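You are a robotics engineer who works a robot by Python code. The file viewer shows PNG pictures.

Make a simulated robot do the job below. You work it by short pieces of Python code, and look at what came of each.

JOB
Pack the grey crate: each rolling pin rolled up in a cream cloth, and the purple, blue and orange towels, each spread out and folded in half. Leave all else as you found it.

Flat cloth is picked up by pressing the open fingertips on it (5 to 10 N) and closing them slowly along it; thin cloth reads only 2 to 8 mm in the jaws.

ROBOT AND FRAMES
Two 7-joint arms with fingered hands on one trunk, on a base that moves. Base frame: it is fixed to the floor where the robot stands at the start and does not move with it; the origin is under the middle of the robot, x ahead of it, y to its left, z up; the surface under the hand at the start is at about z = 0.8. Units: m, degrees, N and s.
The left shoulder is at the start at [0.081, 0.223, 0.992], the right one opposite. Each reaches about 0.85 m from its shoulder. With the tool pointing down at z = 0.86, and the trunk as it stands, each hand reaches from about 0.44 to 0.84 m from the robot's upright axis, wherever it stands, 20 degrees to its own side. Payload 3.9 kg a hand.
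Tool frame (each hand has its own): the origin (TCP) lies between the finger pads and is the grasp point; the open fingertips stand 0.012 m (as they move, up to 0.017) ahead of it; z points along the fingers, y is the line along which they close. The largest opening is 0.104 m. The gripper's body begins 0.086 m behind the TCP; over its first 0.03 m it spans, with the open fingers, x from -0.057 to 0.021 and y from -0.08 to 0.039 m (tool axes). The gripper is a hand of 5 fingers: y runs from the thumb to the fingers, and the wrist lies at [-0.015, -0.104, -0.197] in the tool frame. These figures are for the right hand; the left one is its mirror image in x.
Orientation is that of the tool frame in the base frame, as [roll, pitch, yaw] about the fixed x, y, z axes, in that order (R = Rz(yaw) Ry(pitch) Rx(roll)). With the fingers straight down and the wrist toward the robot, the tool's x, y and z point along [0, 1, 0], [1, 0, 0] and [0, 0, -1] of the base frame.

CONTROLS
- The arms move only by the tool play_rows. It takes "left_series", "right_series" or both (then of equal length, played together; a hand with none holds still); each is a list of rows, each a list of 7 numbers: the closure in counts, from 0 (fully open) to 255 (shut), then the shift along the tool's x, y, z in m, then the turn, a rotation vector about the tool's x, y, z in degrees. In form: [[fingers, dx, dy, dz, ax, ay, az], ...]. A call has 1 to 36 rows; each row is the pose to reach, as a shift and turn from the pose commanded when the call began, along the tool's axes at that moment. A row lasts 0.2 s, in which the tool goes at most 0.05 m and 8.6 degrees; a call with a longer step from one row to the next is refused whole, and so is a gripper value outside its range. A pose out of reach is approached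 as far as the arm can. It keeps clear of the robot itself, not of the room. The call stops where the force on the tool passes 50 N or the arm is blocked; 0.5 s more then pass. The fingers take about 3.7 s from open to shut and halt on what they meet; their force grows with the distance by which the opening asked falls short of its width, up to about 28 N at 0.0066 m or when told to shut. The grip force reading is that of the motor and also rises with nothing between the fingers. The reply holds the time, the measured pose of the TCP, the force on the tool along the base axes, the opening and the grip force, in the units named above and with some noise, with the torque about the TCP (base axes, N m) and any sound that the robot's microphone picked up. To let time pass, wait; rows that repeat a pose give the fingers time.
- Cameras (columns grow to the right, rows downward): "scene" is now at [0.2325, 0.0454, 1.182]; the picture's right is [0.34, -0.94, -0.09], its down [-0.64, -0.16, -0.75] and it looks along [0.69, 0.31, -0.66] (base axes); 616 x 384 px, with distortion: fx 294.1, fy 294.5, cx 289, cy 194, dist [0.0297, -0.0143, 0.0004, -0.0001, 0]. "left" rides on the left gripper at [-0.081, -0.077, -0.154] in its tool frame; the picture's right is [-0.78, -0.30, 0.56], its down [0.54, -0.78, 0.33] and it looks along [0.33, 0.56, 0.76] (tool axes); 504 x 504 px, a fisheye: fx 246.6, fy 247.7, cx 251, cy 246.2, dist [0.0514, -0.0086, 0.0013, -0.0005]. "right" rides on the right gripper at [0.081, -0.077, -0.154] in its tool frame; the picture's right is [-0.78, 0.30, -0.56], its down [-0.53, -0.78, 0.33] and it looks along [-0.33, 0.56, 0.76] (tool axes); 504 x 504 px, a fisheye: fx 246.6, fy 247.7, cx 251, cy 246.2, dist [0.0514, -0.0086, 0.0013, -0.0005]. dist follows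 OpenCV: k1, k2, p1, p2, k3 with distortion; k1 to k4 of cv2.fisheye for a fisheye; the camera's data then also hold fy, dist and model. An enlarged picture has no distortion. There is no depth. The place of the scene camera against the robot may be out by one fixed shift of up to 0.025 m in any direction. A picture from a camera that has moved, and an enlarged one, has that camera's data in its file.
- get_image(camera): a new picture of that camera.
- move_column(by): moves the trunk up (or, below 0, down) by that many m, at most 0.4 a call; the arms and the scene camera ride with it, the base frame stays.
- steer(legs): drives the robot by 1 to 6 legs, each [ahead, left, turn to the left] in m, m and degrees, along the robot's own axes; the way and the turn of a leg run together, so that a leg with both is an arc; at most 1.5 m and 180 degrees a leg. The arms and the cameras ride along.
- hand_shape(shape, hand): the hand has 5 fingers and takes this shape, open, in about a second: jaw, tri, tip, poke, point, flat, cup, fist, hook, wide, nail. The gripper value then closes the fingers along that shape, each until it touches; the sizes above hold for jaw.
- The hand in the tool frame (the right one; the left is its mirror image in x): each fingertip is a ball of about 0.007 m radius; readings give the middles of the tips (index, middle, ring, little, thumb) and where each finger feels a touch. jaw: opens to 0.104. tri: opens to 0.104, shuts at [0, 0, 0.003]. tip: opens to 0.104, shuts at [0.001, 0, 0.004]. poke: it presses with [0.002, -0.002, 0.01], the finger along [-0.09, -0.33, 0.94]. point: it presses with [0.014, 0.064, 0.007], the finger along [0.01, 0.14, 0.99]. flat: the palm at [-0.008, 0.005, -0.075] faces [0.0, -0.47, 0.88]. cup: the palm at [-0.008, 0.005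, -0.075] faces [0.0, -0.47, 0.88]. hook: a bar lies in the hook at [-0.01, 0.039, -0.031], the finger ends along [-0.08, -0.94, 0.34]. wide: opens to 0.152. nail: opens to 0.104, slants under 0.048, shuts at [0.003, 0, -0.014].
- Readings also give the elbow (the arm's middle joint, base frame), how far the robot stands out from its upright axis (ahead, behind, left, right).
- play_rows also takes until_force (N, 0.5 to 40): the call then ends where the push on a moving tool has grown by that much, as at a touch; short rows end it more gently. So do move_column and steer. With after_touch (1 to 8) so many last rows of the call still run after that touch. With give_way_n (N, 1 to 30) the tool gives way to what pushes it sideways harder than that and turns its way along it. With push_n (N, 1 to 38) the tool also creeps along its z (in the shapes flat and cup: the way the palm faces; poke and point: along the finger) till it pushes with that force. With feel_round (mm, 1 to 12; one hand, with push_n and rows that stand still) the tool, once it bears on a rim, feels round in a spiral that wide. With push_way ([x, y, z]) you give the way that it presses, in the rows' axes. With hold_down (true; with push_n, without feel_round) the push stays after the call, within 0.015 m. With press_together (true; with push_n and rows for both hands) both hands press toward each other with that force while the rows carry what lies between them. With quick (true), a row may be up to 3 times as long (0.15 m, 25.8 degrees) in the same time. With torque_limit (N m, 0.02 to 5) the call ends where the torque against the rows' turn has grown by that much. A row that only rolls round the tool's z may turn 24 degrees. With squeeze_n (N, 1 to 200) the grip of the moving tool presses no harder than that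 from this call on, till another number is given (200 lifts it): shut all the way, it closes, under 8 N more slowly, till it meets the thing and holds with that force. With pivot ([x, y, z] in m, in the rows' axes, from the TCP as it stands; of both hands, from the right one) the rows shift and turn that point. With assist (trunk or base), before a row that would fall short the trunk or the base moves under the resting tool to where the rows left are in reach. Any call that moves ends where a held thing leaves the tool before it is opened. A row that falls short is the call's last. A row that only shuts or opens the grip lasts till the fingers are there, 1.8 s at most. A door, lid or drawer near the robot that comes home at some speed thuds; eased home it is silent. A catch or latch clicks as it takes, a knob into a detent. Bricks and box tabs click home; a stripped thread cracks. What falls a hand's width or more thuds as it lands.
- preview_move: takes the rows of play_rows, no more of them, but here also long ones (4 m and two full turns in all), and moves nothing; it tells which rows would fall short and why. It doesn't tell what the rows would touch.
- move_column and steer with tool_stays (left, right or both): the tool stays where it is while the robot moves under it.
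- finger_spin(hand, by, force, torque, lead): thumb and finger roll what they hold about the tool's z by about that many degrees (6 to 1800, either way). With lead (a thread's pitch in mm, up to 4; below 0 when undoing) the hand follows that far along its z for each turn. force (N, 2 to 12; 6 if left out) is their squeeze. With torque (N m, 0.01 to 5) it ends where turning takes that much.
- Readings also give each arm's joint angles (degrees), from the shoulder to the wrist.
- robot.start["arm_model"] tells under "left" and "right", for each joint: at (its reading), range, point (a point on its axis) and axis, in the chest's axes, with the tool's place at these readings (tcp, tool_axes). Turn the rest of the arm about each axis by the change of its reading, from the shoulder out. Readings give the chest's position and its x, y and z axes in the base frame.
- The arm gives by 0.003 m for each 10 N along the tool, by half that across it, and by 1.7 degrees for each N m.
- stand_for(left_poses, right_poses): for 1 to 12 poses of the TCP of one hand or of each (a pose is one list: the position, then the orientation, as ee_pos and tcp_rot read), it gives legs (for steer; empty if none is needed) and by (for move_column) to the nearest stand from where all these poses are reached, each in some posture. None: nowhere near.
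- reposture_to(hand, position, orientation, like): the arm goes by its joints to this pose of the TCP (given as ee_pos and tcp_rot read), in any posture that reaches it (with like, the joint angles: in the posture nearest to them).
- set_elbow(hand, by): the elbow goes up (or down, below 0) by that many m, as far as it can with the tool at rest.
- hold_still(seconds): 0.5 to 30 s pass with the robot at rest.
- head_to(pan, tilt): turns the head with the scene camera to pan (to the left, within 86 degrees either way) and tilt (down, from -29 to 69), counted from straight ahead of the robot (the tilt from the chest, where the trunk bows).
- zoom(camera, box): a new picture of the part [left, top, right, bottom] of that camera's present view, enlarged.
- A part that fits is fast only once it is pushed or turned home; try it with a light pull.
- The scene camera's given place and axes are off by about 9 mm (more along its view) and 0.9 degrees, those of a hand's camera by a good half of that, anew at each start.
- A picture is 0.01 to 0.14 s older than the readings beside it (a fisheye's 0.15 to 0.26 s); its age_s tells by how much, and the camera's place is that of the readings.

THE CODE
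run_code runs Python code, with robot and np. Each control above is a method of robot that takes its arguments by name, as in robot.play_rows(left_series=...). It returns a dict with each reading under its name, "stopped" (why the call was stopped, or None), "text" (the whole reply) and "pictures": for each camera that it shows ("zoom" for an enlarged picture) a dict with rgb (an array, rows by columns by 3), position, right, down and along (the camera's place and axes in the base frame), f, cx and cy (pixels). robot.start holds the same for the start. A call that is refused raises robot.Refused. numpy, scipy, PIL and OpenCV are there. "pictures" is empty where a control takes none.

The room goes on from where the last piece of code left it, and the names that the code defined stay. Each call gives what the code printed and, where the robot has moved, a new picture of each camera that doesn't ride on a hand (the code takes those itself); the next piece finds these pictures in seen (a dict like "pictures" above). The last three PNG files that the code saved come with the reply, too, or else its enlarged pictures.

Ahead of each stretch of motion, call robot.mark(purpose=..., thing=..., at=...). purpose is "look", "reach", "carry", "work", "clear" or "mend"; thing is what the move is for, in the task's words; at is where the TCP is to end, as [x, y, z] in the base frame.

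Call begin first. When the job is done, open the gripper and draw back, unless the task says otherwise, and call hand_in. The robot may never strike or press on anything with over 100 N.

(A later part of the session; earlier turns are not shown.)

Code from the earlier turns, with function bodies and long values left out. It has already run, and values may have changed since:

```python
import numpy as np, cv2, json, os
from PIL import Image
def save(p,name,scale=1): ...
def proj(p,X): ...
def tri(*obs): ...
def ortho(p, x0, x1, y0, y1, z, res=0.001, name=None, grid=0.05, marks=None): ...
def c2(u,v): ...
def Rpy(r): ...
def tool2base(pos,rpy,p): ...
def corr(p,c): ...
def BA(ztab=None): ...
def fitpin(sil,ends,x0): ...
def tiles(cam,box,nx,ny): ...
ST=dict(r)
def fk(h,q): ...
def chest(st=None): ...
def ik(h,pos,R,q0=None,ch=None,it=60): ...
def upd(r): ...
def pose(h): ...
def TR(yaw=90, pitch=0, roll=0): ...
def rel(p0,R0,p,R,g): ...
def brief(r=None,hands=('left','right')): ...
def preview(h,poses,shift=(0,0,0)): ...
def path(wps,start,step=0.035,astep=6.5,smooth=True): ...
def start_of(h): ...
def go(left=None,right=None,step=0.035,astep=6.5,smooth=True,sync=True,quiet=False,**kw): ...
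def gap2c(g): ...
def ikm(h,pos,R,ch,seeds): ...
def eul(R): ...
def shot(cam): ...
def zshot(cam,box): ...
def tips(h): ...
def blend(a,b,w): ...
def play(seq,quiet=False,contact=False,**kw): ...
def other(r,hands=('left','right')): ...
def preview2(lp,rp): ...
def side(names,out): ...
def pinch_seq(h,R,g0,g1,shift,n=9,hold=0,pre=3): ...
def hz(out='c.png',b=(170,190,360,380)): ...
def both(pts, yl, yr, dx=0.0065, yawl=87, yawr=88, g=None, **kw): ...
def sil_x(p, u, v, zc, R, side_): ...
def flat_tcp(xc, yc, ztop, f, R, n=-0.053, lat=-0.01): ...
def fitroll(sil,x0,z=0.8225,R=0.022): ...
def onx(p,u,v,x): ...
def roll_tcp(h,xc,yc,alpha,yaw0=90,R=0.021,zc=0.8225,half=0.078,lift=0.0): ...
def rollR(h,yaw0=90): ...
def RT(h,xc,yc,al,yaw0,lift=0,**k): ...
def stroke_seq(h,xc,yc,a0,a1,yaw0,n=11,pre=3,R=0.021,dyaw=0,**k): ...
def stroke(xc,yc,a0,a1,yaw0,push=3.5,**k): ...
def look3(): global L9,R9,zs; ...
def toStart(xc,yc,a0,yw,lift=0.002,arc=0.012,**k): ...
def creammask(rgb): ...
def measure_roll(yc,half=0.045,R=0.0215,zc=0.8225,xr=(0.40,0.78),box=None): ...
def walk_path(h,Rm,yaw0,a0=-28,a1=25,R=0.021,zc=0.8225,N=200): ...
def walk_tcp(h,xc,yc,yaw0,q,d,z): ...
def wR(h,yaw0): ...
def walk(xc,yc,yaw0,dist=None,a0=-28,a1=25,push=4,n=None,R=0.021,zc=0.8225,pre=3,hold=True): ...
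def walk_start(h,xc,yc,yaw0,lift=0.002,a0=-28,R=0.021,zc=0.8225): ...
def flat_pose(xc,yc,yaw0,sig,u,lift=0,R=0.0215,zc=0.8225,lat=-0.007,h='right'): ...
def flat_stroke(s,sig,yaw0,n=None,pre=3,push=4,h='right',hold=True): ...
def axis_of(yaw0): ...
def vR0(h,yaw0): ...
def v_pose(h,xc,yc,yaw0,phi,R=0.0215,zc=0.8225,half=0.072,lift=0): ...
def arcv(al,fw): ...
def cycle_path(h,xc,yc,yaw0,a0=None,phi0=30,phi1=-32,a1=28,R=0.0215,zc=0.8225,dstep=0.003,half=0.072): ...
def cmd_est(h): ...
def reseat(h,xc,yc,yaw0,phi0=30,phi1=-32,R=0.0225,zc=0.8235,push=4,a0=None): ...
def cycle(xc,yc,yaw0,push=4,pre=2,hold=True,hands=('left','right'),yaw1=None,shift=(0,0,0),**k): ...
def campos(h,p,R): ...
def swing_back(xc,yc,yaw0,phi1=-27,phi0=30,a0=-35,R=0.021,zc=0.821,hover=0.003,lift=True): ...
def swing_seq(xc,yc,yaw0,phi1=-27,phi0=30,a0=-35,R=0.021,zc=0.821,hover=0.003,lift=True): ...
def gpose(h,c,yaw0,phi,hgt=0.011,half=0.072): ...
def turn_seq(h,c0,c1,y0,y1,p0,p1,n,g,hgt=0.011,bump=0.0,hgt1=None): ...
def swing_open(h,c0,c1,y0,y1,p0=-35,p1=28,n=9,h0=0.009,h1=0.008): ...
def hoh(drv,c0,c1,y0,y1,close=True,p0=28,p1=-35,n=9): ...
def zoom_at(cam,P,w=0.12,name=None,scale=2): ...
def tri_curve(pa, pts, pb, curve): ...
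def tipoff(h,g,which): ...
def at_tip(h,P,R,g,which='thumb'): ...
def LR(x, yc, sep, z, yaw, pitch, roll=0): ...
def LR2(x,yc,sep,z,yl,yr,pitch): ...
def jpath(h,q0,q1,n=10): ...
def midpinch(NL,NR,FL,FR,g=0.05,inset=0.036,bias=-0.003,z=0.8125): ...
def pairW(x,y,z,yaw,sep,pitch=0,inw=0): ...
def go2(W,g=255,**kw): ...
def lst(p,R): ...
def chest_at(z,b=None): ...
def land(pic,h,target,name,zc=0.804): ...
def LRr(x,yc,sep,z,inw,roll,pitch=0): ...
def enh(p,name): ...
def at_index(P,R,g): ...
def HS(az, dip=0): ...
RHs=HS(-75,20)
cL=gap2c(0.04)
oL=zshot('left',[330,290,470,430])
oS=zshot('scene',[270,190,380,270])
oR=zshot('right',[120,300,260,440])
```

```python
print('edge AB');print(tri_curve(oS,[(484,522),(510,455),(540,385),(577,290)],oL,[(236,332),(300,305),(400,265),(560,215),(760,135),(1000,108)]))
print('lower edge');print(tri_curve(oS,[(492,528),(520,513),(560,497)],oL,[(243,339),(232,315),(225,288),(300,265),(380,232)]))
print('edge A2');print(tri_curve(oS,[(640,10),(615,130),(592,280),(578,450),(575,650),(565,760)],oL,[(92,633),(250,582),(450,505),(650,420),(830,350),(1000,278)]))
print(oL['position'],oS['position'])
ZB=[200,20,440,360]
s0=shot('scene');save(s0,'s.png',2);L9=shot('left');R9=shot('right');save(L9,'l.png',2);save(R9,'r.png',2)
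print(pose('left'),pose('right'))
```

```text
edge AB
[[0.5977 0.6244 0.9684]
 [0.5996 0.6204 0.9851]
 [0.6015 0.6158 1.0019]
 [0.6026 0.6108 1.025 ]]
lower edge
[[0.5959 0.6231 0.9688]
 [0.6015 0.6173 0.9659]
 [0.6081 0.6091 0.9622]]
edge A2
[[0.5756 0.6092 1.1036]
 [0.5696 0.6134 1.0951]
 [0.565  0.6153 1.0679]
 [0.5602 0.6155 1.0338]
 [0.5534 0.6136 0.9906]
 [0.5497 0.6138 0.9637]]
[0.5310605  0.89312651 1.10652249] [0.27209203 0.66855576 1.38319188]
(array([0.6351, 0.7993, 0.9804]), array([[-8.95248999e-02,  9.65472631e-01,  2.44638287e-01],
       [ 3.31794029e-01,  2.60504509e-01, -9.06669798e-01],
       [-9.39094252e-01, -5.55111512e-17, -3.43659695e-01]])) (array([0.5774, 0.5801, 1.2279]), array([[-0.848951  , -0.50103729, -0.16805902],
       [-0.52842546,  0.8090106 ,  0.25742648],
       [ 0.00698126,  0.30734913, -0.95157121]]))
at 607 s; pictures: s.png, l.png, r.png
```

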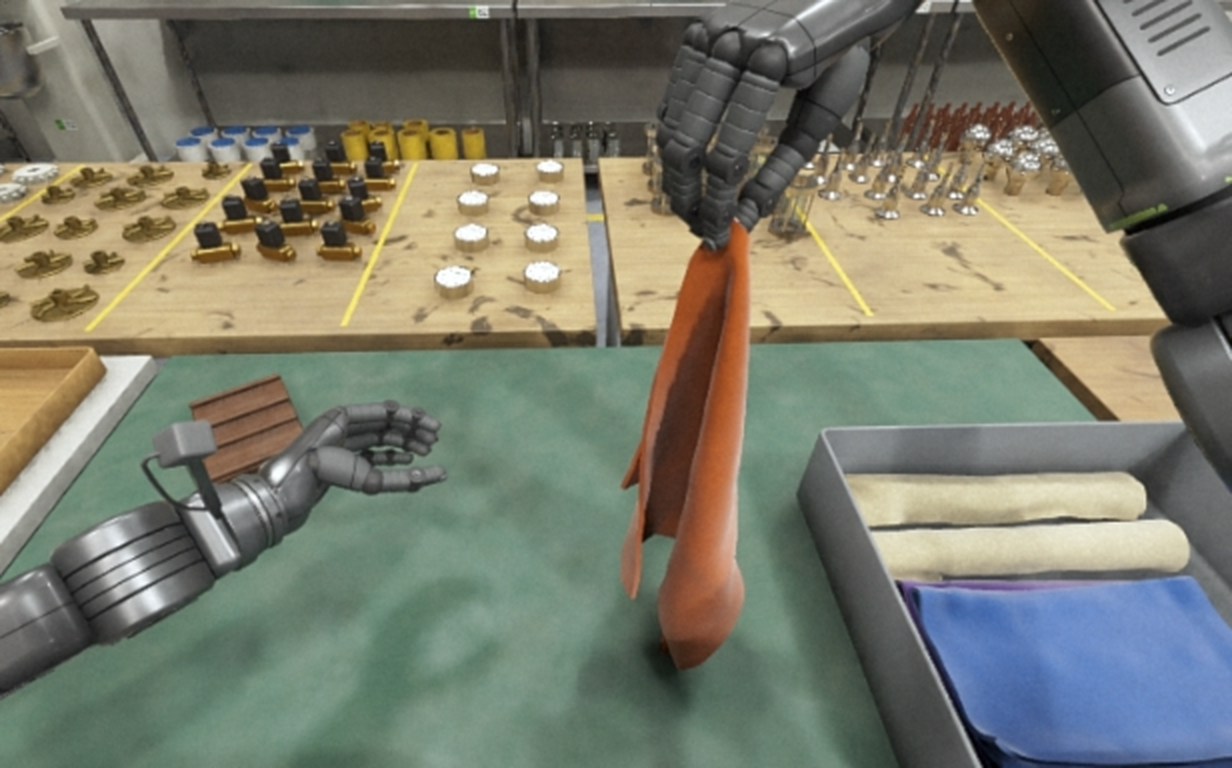

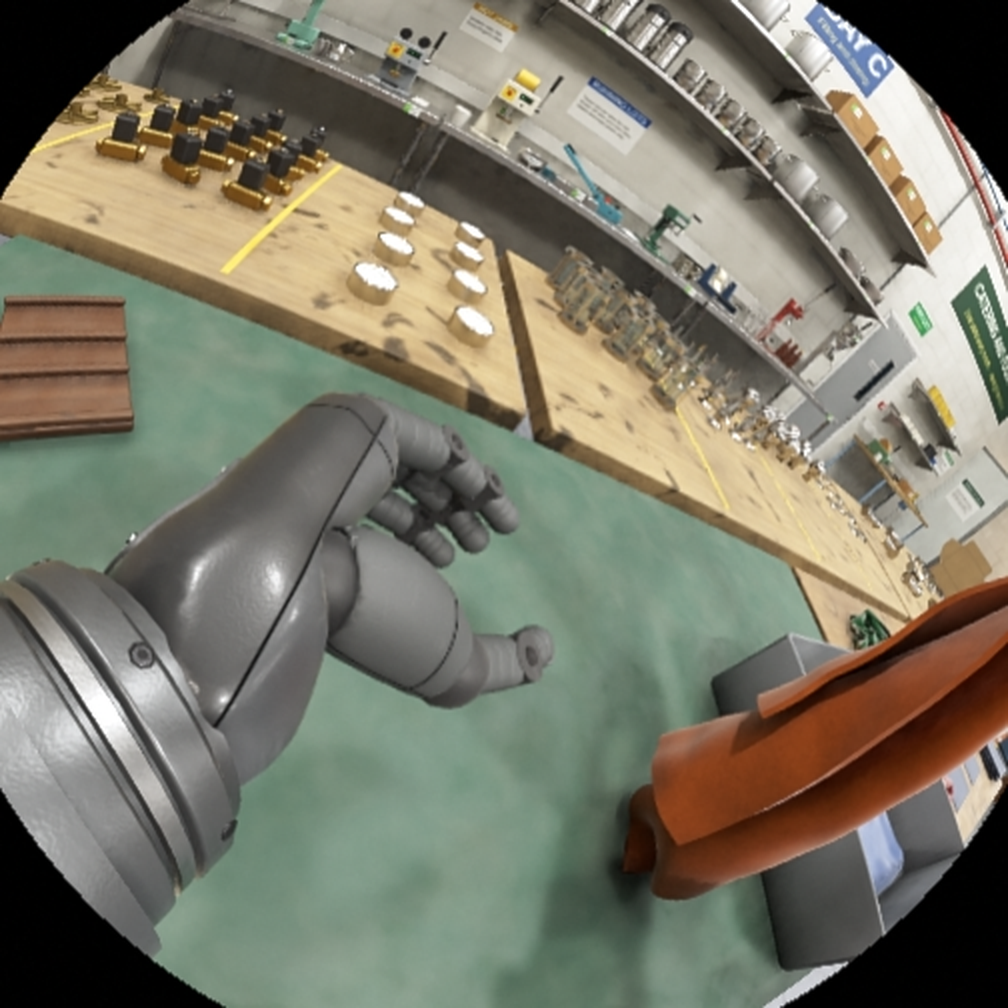

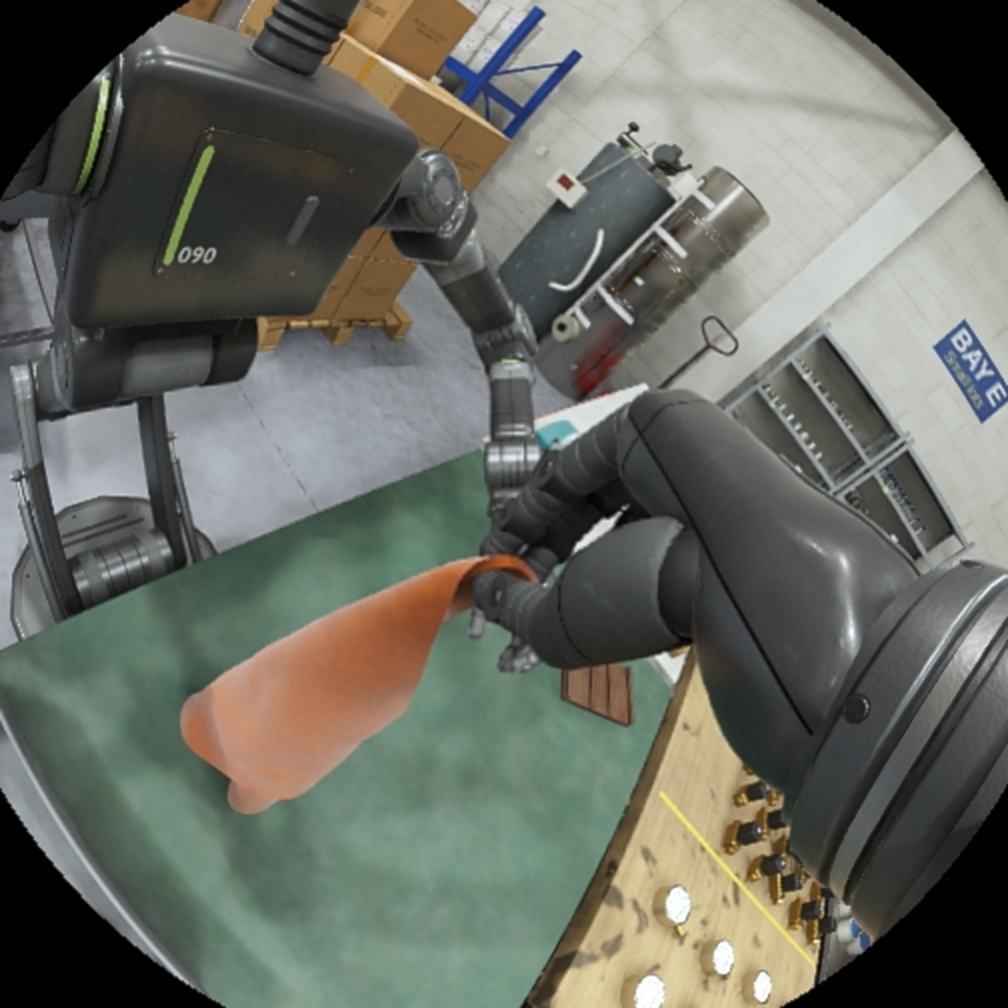

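```python
PB=np.array([0.610,0.6075,0.9785]);RB=HS(-54,20)
zB=RB[:,2];yB=RB[:,1]
pre=PB-0.055*zB+0.011*yB
print(pre)
print(preview('left',[(pre,RB),(PB+0.011*yB,RB)]))
print(ik('left',pre,RB))
```

```text
[0.58852063 0.65577814 0.99731111]
every row is in reach
left fingertips at the last pose, as now bent (base frame): [[0.643, 0.626, 0.983], [0.64, 0.63, 0.967], [0.636, 0.638, 0.952], [0.627, 0.653, 0.942], [0.597, 0.596, 0.977]]
(array([ 10.77756683,   7.46177021, -40.32038294, 127.56129207,
       -22.02703523, -63.41241706, 106.91368595]), 7.290338676624364e-16, array([0.22729668, 0.93300928, 0.87579343]))
at 607 s; pictures: scene
```

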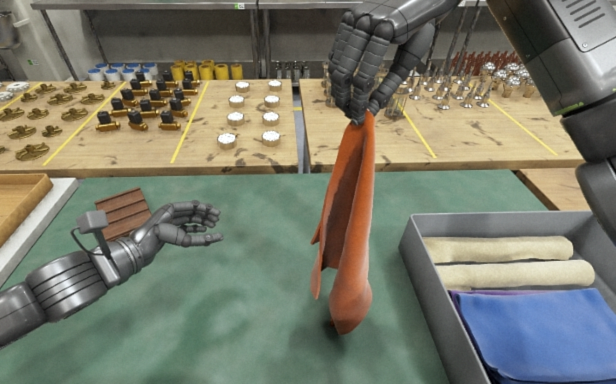

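```python
robot.mark(purpose='reach',thing='orange towel, second corner',at=[float(v) for v in PB])
go(left=[(pre,RB,gap2c(0.03))])
print(ST['left_joint angles'],ST['left_elbow'] if 'left_elbow' in ST else [k for k in ST if 'elbow' in k])
print(tips('left'))
oL2=zoom_at('left',PB,0.06,'l.png');oS2=zoom_at('scene',PB,0.09,'s.png')
```

```text
> left joints allow a turn about the tool's z of: [240.0, -90.0]
left [0.5883, 0.6555, 0.9971] [180.0, 69.9, 126.2] F [0.8, 0.3, 0.8] gap 0.0272 gf 0.1 q [24, 19, -54, 128, -22, -71, 126]
[24.2, 19.3, -54.3, 127.8, -22.3, -71.3, 126.1] [0.292, 0.997, 0.91]
[[0.6087 0.6633 1.0013]
 [0.6062 0.6676 0.9857]
 [0.6016 0.6758 0.9712]
 [0.5935 0.6908 0.9608]
 [0.5735 0.6408 0.997 ]]
at 609 s; pictures: scene, l.png, s.png
```

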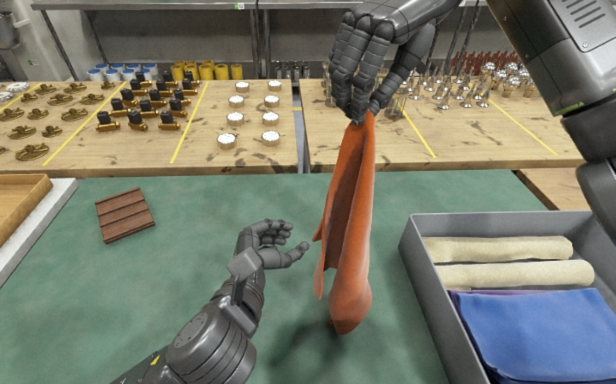

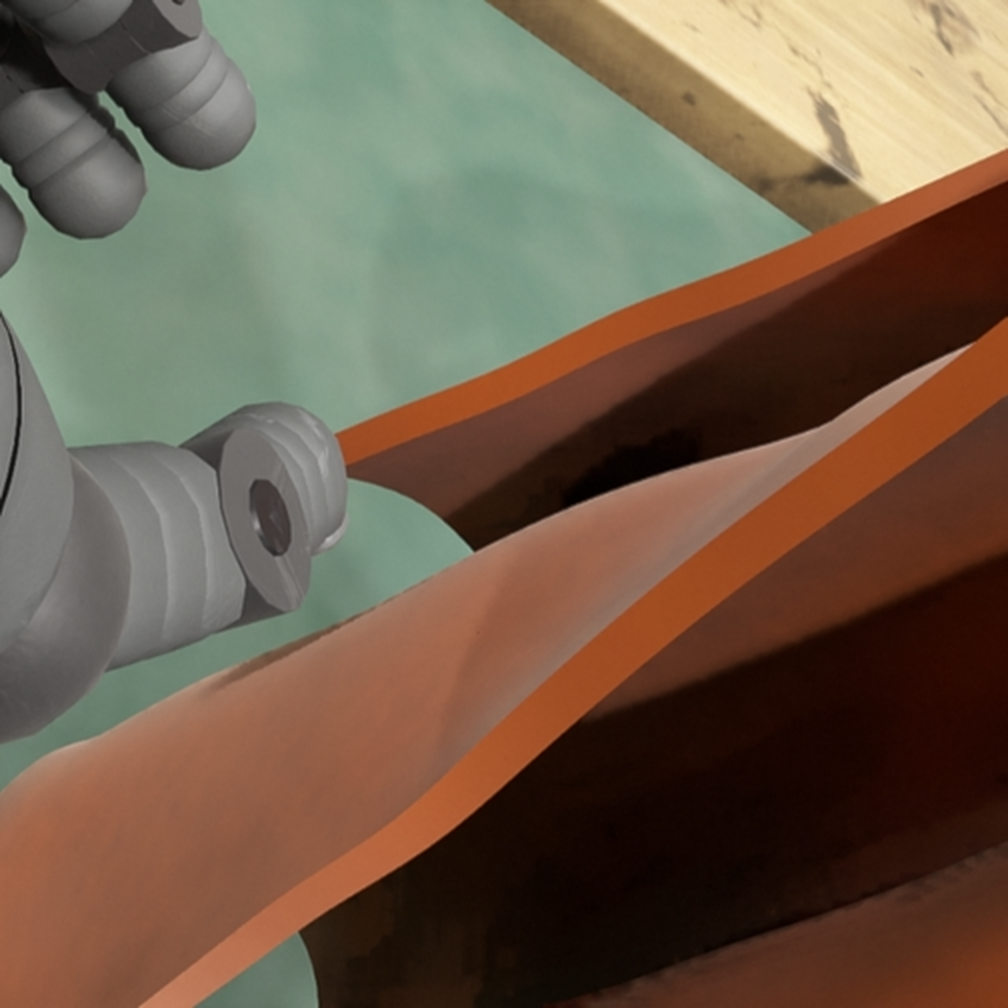

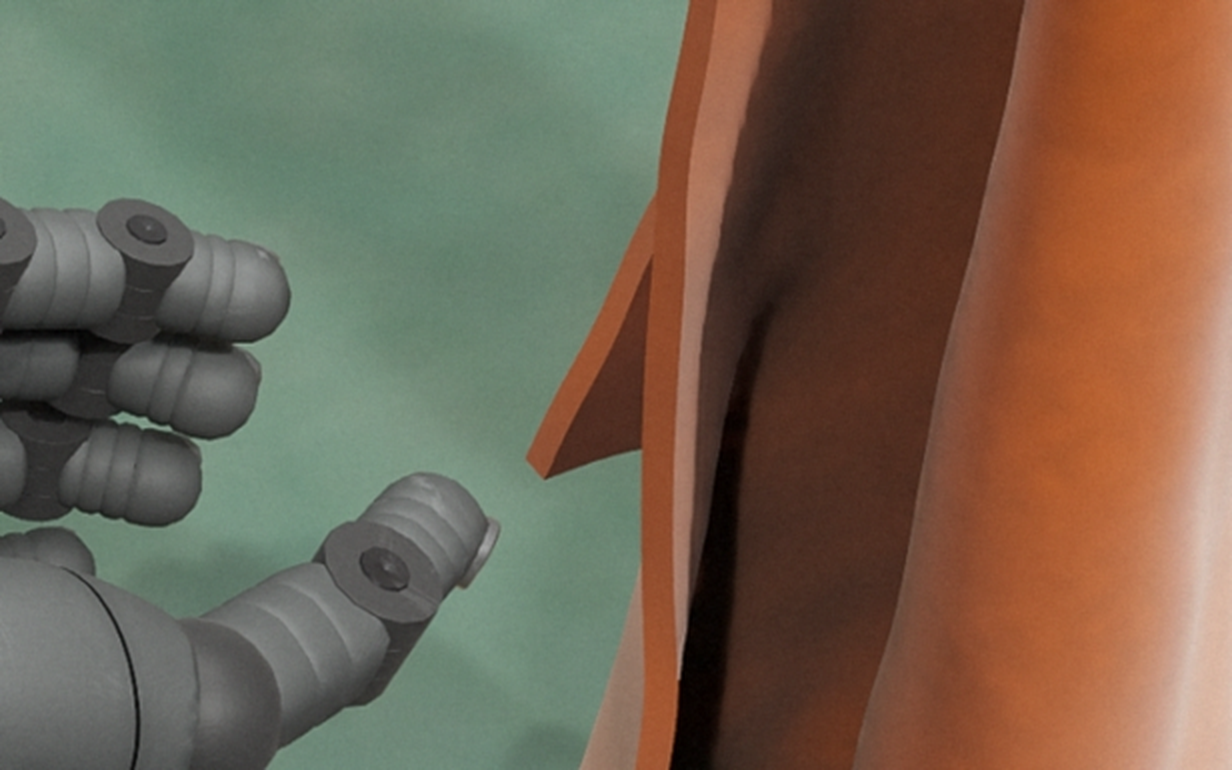

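```python
T=tips('left')
print('proj S',2*proj(oS2,T[[0,1,4]]),'\nproj L',2*proj(oL2,T[[0,1,4]]))
print('thumb tri',tri((oS2,*c2(435,525)),(oL2,*c2(285,470))),T[4])
print('index tri',tri((oS2,*c2(240,292)),(oL2,*c2(198,112))),T[0])
print('edge AB');print(tri_curve(oS2,[(537,467),(570,395),(610,305),(650,220)],oL2,[(250,482),(340,448),(500,385),(620,325),(800,258),(1000,165)]))
print('lower');print(tri_curve(oS2,[(547,477),(590,462),(640,448)],oL2,[(270,490),(350,478),(400,490),(440,518),(472,550)]))
def drawpath(pic,P,name):
    im=cv2.resize(np.asarray(pic['rgb']).astype(np.uint8),None,fx=2,fy=2,interpolation=cv2.INTER_CUBIC)
    for Q,c in P:
        for u,v in proj(pic,np.array(Q)): cv2.circle(im,(int(2*u),int(2*v)),6,c,2)
    Image.fromarray(im).save(name)
P=[([T[4]+zB*s for s in np.linspace(0,0.055,6)],(255,0,0)),([T[0]+zB*s for s in np.linspace(0,0.055,6)],(255,255,0))]
drawpath(oS2,P,'s.png');drawpath(oL2,P,'l.png')
```

```text
proj S [[229.45135943 302.71367182]
 [199.7104868  390.55561455]
 [404.71281227 523.00918877]] 
proj L [[212.48284615 117.12517376]
 [107.83644838 184.00285971]
 [290.99979076 469.32363993]]
thumb tri (array([0.5821, 0.6362, 0.9864]), [0.0005, 0.0005]) [0.5735 0.6408 0.997 ]
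index tri (array([0.6196, 0.662 , 0.9917]), [0.0003, 0.0003]) [0.6087 0.6633 1.0013]
edge AB
[[0.6129 0.6184 0.9593]
 [0.6113 0.6147 0.9774]
 [0.6113 0.6102 0.9967]
 [0.6133 0.6055 1.0119]]
lower
[[0.6051 0.6179 0.9666]
 [0.6184 0.6097 0.9534]
 [0.6365 0.5991 0.9341]]
at 609 s; pictures: s.png, l.png
```

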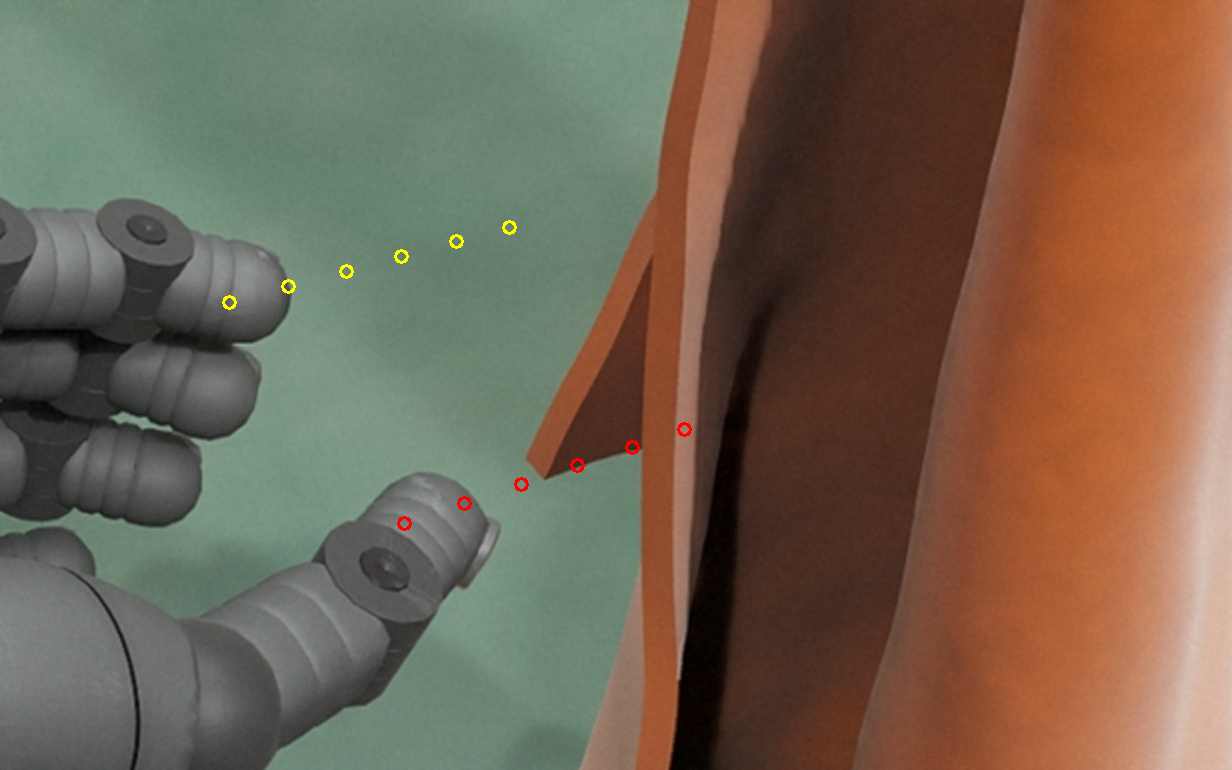

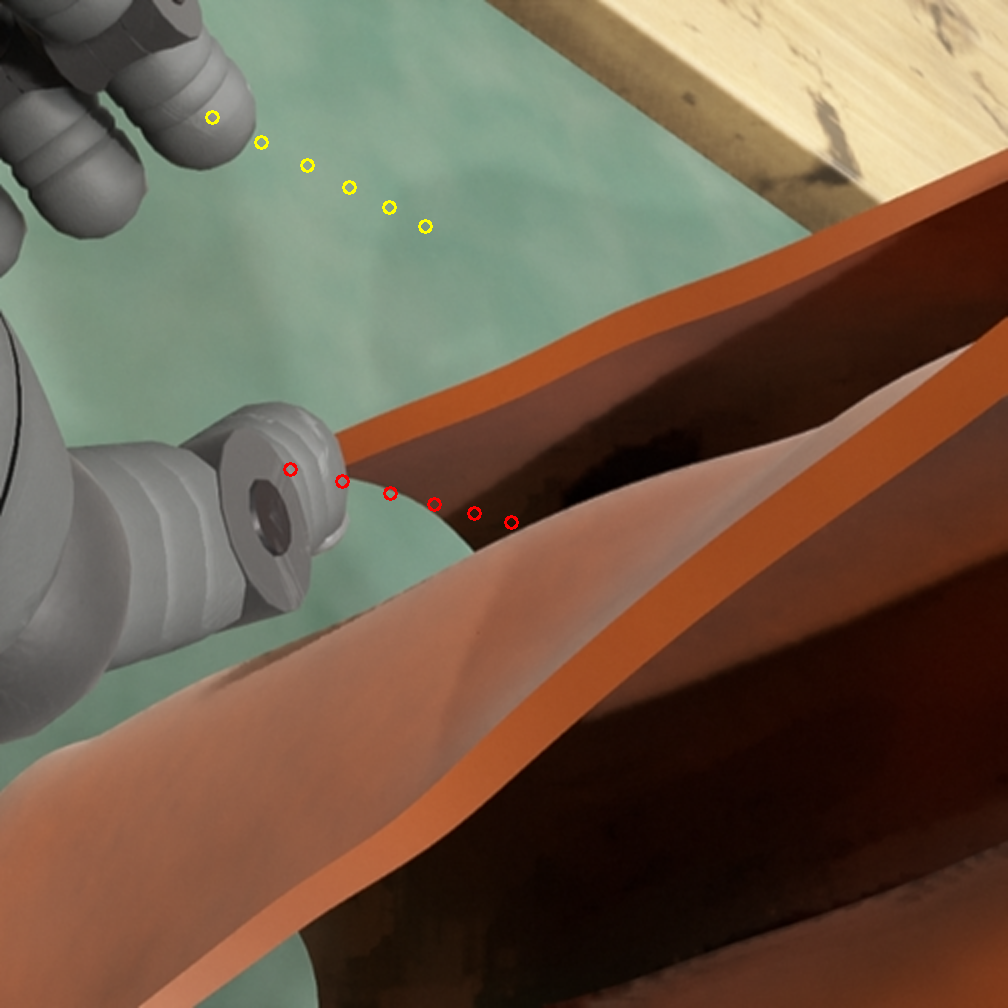

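```python
PB=np.array([0.611,0.6068,0.9790])
go(left=[(PB+0.011*yB,RB,gap2c(0.03),4)])
oL3=zoom_at('left',PB,0.05,'l.png');oS3=zoom_at('scene',PB,0.09,'s.png')
```

```text
> left joints allow a turn about the tool's z of: [250.0, -60.0]
left [0.6196, 0.6139, 0.9788] [180.0, 69.9, 126.1] F [0.6, 0.4, 0.8] gap 0.028 gf 0.1 q [27, 13, -56, 116, -25, -67, 128]
at 613 s; pictures: scene, l.png, s.png
```

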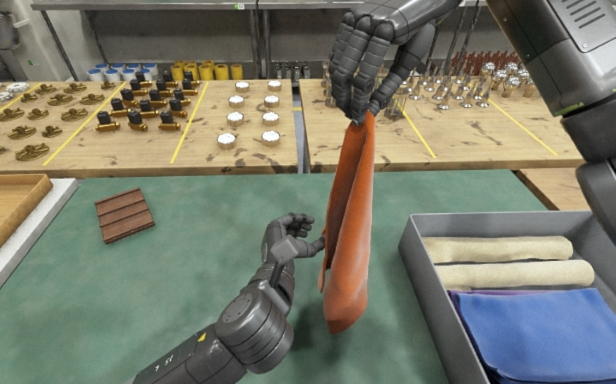

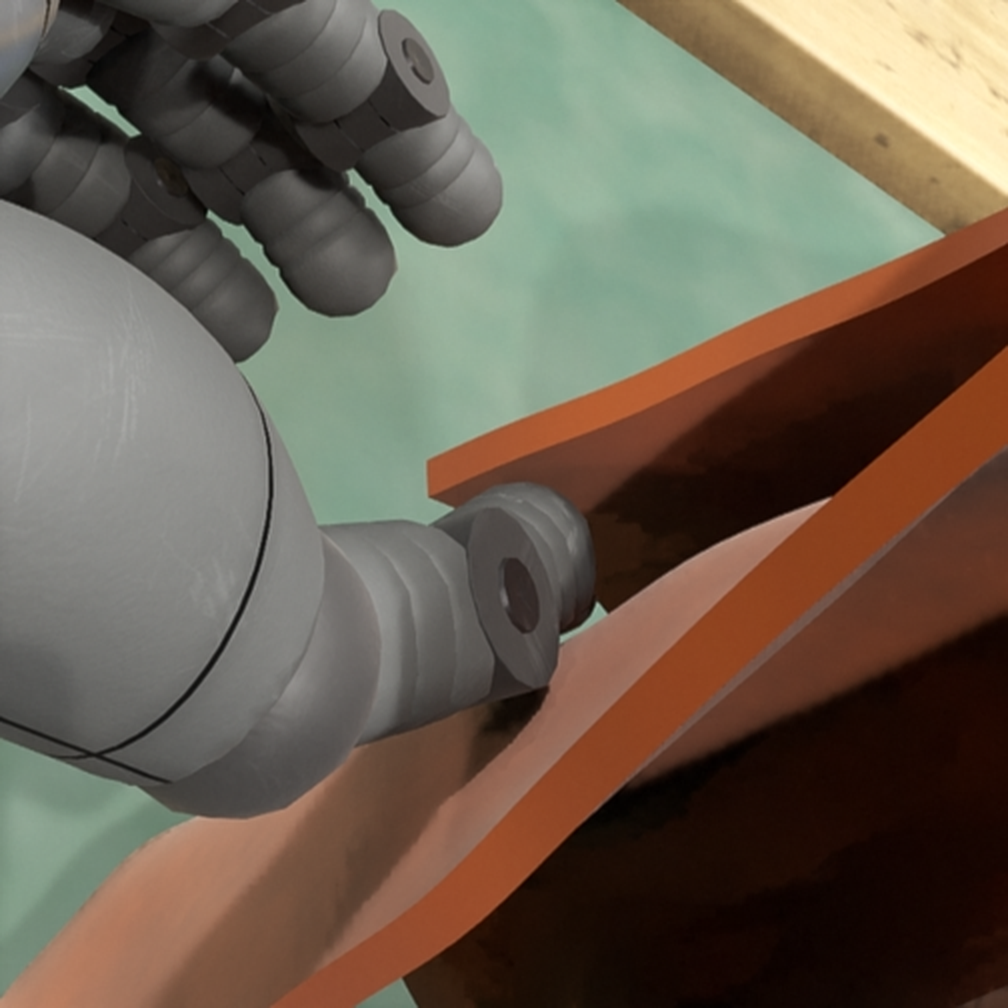

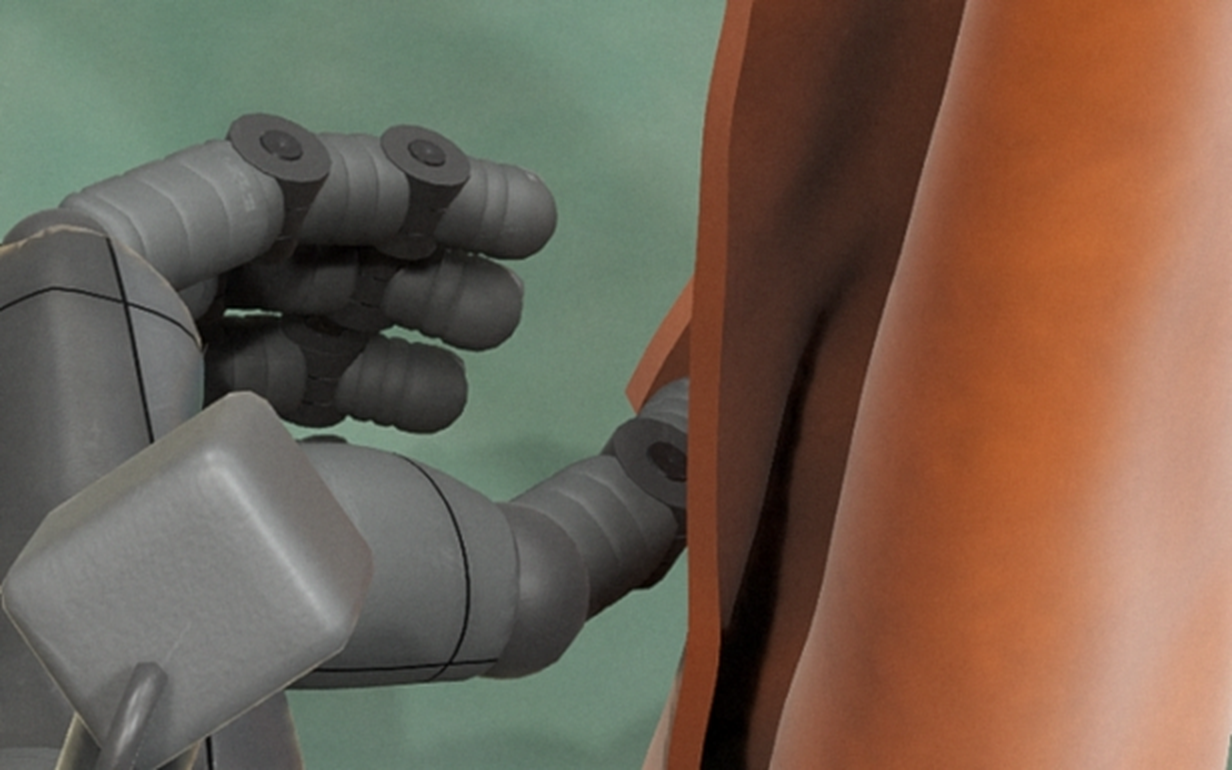

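```python
T=tips('left');p,R=pose('left')
it=tri((oS3,*c2(510,210)),(oL3,*c2(442,188)));print(it,T[0]);bias=it[0]-T[0]
b=tri((oS3,*c2(633,402)),(oL3,*c2(429,479)));print(b)
Bn=b[0]-bias;print('B',Bn,'tool',R.T@(Bn-p))
e=tri_curve(oS3,[(655,350),(690,295)],oL3,[(429,479),(520,440),(600,410),(760,338),(1000,228)])-bias
print((e-p)@R)
print((T-p)@R)
```

```text
(array([0.6562, 0.6201, 0.9692]), [0.0009, 0.0009]) [0.6412 0.622  0.9831]
(array([0.6362, 0.6005, 0.9451]), [0.0006, 0.0006])
B [0.6212 0.6024 0.959 ] tool [ 0.01507685 -0.00548297  0.01641571]
[[-0.00520905 -0.012866    0.00404991]
 [-0.01669646 -0.0143862   0.00459625]]
[[-0.00616258  0.02222507  0.00432767]
 [ 0.01041331  0.02153338  0.00471664]
 [ 0.02726629  0.02270695  0.00085661]
 [ 0.04281784  0.02508098 -0.01137749]
 [-0.00033627 -0.02166311  0.00295581]]
at 613 s; pictures: none, as the robot has not moved
```

```python
p1=PB+0.018*yB+0.012*zB+np.array([0,0,0.002])
go(left=[(p1,RB,gap2c(0.022),4)])
def Bcheck(w=0.05):
    global oL3,oS3
    p,R=pose('left');oL3=zoom_at('left',p,w,'l.png');oS3=zoom_at('scene',p,0.09,'s.png')
Bcheck();print(ST['left_touch'] if 'left_touch' in ST else [k for k in ST if k.startswith('left')])
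```

```text
> left joints allow a turn about the tool's z of: [240.0, -60.0]
left [0.6322, 0.6083, 0.977] [180.0, 69.9, 126.1] F [0.6, 0.5, 0.8] gap 0.0227 gf 0.1 q [28, 12, -55, 114, -24, -66, 128]
[None, None, None, None, [-0.0044, -0.0211, 0.0006]]
at 616 s; pictures: scene, l.png, s.png
```

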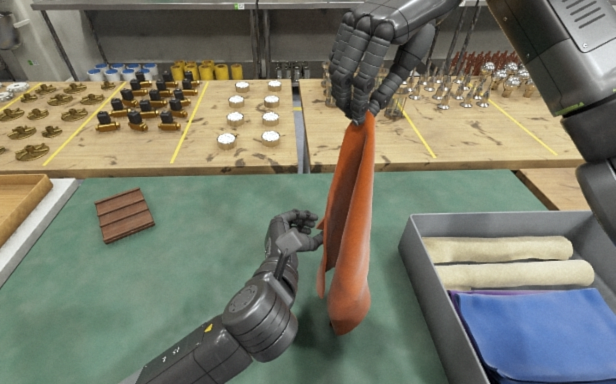

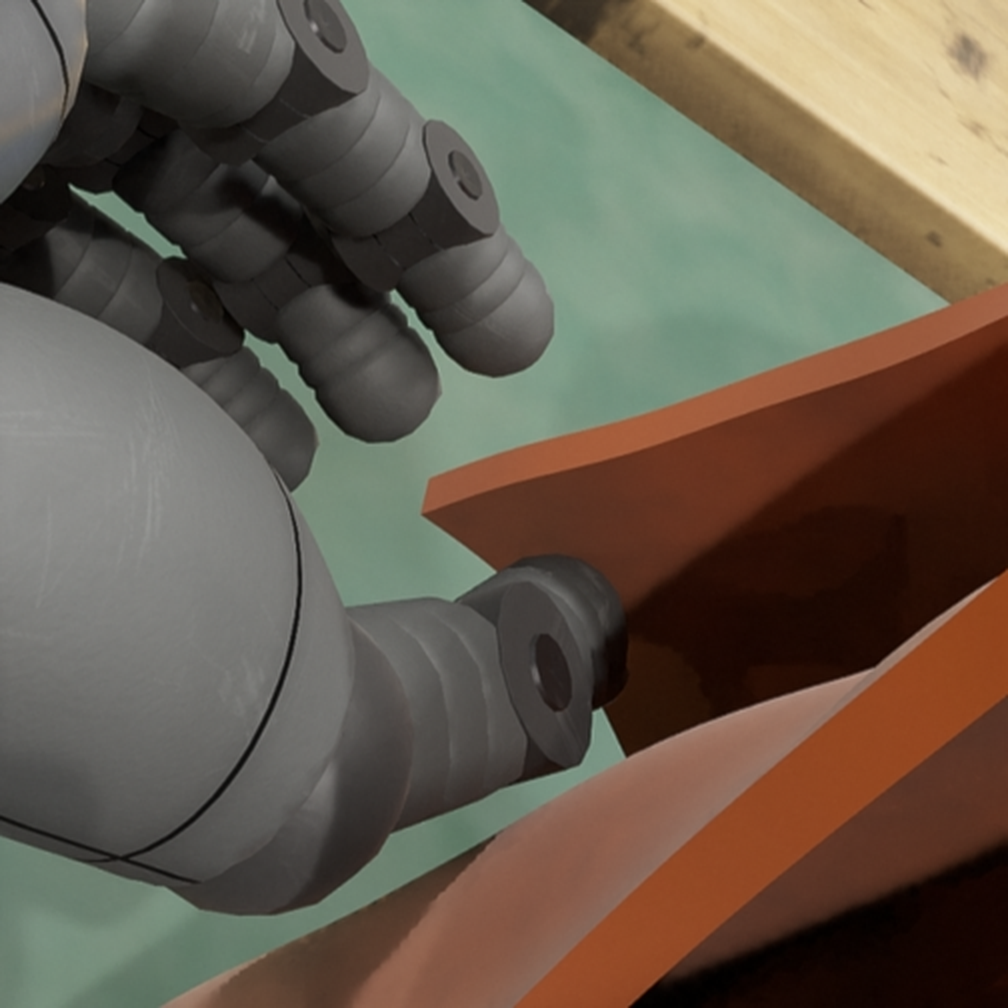

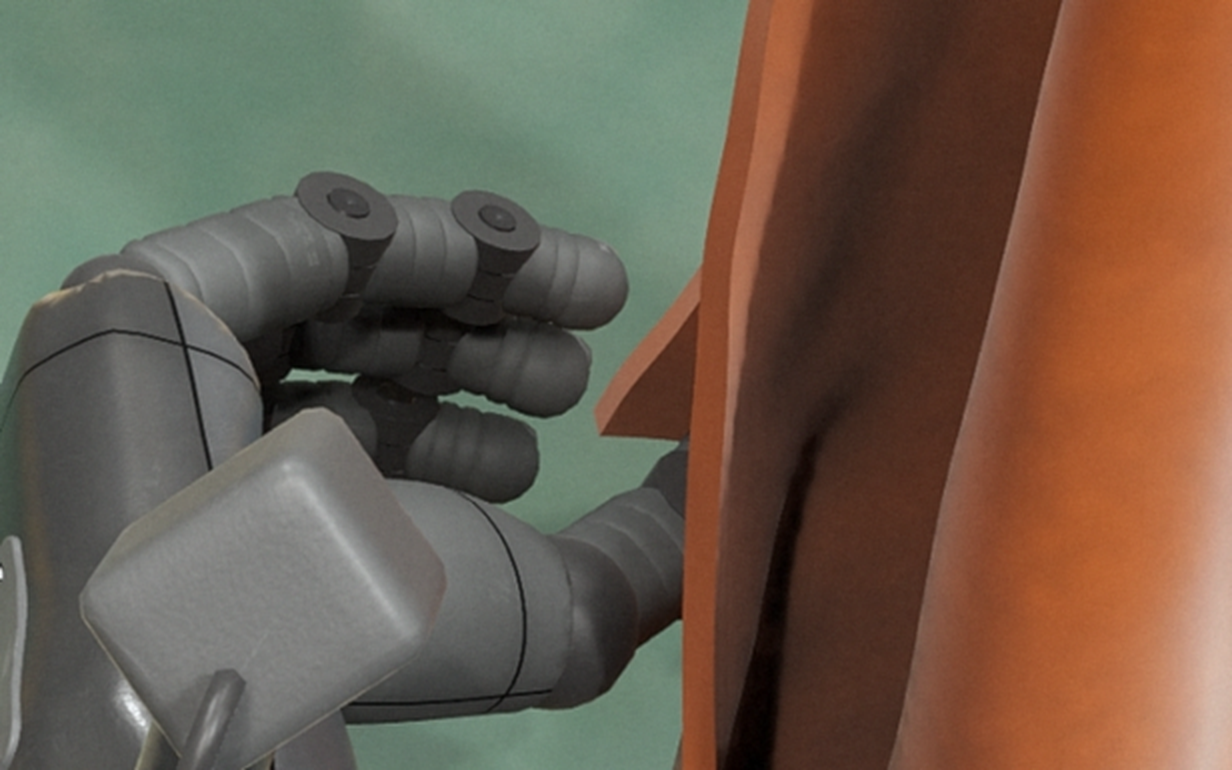

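```python
T=tips('left');p,R=pose('left')
it=tri((oS3,*c2(580,280)),(oL3,*c2(495,318)));print(it,T[0]);bias=it[0]-T[0]
b=tri((oS3,*c2(597,423)),(oL3,*c2(427,496)));print(b)
Bn=b[0]-bias;print('B',Bn,'tool',R.T@(Bn-p))
e=tri_curve(oS3,[(630,370),(665,325),(695,290)],oL3,[(427,496),(520,465),(650,432),(800,385),(1000,305)])-bias
print('edge',(e-p)@R)
e=tri_curve(oS3,[(600,435),(640,438),(680,441)],oL3,[(422,515),(497,568),(560,630),(605,710),(627,755)])-bias
print('low',(e-p)@R)
print((T-p)@R)
print(2*proj(oS3,T))
```

```text
(array([0.6642, 0.6119, 0.9675]), [0.0003, 0.0003]) [0.649  0.6146 0.982 ]
(array([0.6396, 0.6106, 0.9615]), [0.0005, 0.0005])
B [0.6244 0.6133 0.976 ] tool [ 0.00390683 -0.00335634 -0.00776606]
edge [[-0.01908254 -0.01489888 -0.0226378 ]
 [-0.03044053 -0.01871005 -0.024482  ]
 [-0.0347409  -0.01780628 -0.01942335]]
low [[ 0.00449731 -0.00547227 -0.00879764]
 [ 0.01291457 -0.00021053  0.0086481 ]
 [ 0.00826795 -0.00694734  0.0088332 ]]
[[-0.00634784  0.01728617  0.00279702]
 [ 0.01110659  0.01738058  0.00398612]
 [ 0.02670617  0.01699365  0.00122327]
 [ 0.04270817  0.01967743 -0.01165979]
 [-0.00021946 -0.01720727  0.00263661]]
[[573.26292108 285.9938817 ]
 [542.18846069 377.08071646]
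 [499.47270298 463.18505189]
 [396.21545435 552.13691202]
 [717.24372717 460.6821979 ]]
at 616 s; pictures: none, as the robot has not moved
```

```python
p2=p1-0.013*RB[:,0]-0.004*yB
go(left=[(p2,RB,gap2c(0.022),3)])
Bcheck();print(ST['left_touch'])
```

```text
> left joints allow a turn about the tool's z of: [250.0, -60.0]
left [0.6312, 0.6021, 0.9895] [179.7, 69.9, 125.3] F [0.7, 0.3, 0.6] gap 0.0227 gf 0.1 q [29, 10, -55, 114, -23, -67, 126]
[None, None, None, None, [-0.0044, -0.0211, 0.0006]]
at 618 s; pictures: scene, l.png, s.png
```

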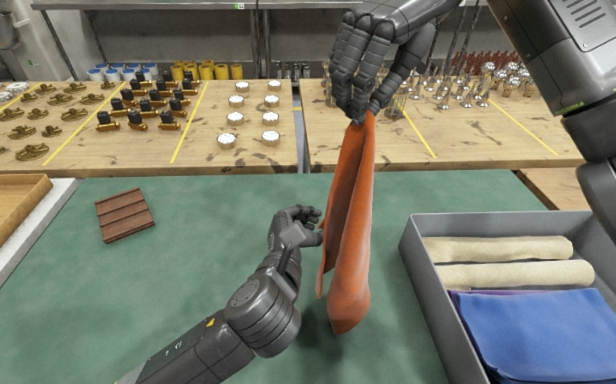

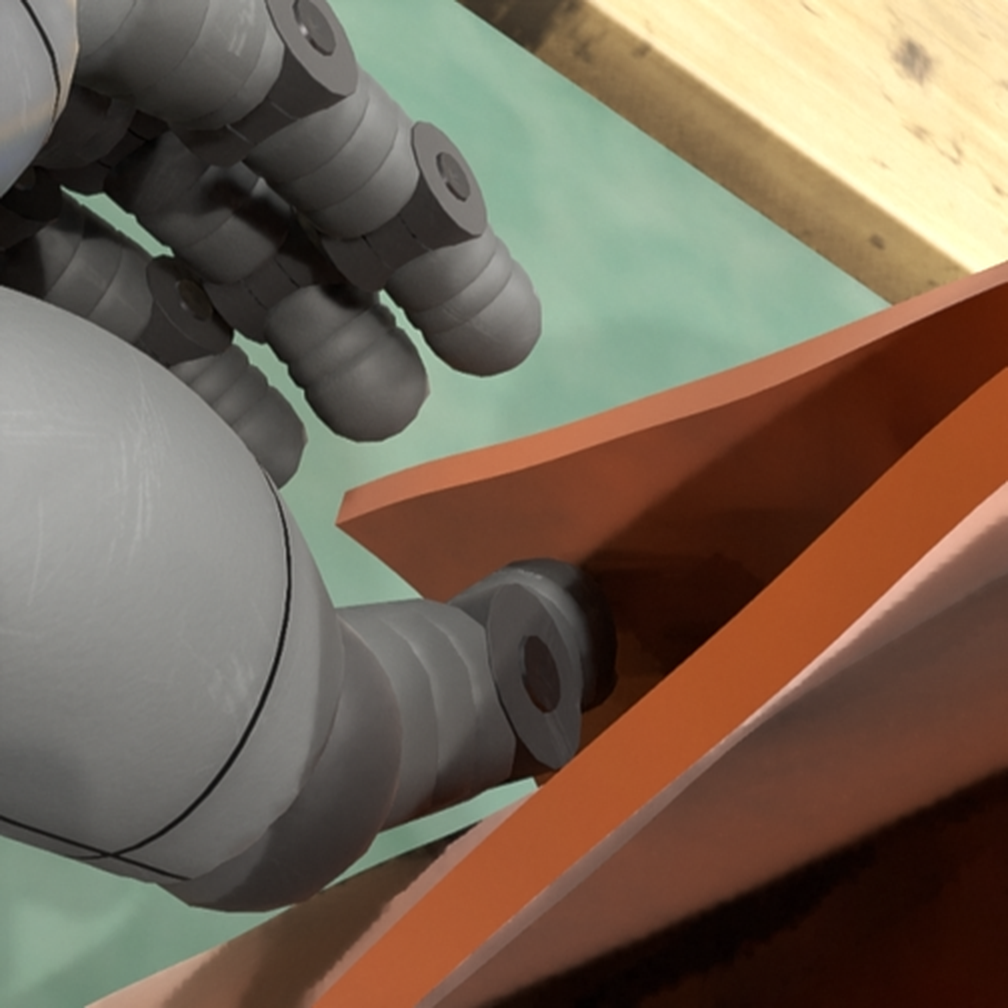

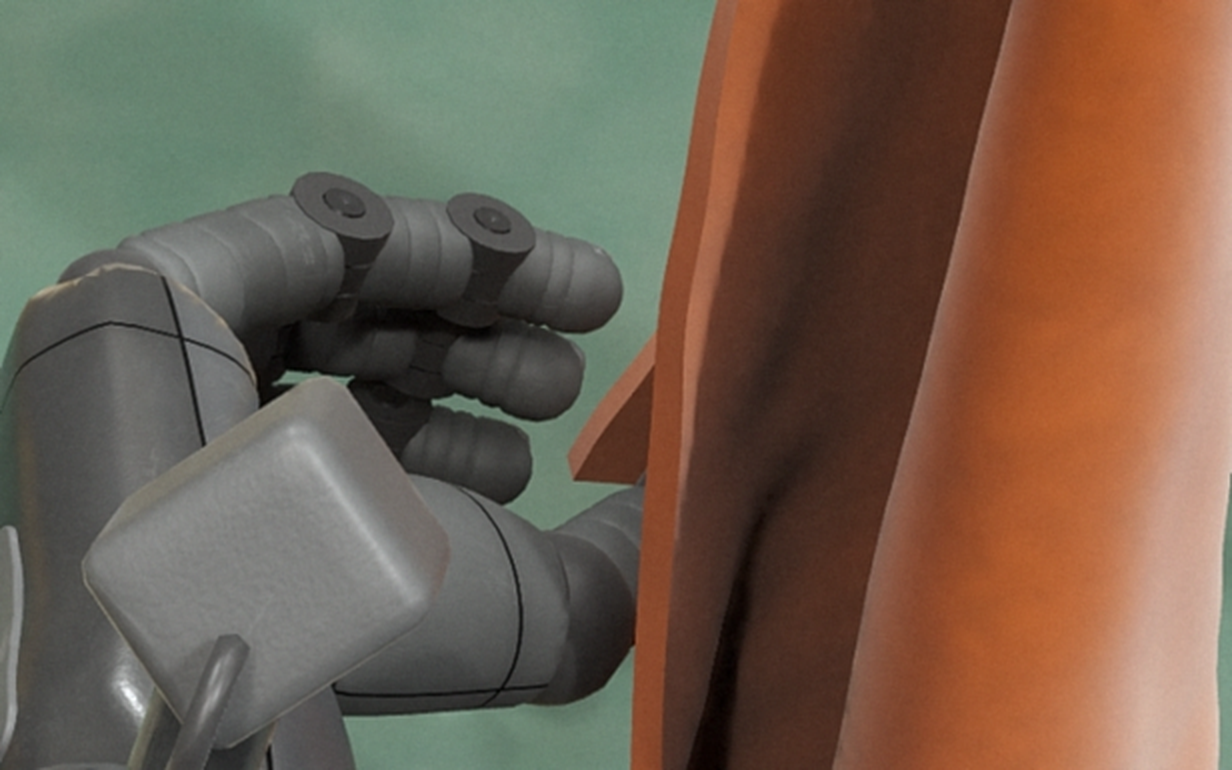

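```python
go(left=[(p2-0.002*yB,RB,255,4),(p2-0.002*yB,RB,255,3)],squeeze_n=14)
Bcheck();print(ST['left_touch'])
```

```text
> left_mean force: [0.63, 0.68, 1.0]
  > right_mean force: [0.15, -0.17, -0.38]
  > left joints allow a turn about the tool's z of: [250.0, -50.0]
left [0.6304, 0.601, 0.9886] [-179.1, 70.2, 126.9] F [0.6, 0.7, 0.9] gap 0.009 gf 14.5 q [29, 10, -56, 114, -24, -68, 127]
[None, None, None, None, [-0.0044, -0.0211, 0.0006]]
at 621 s; pictures: scene, l.png, s.png
```

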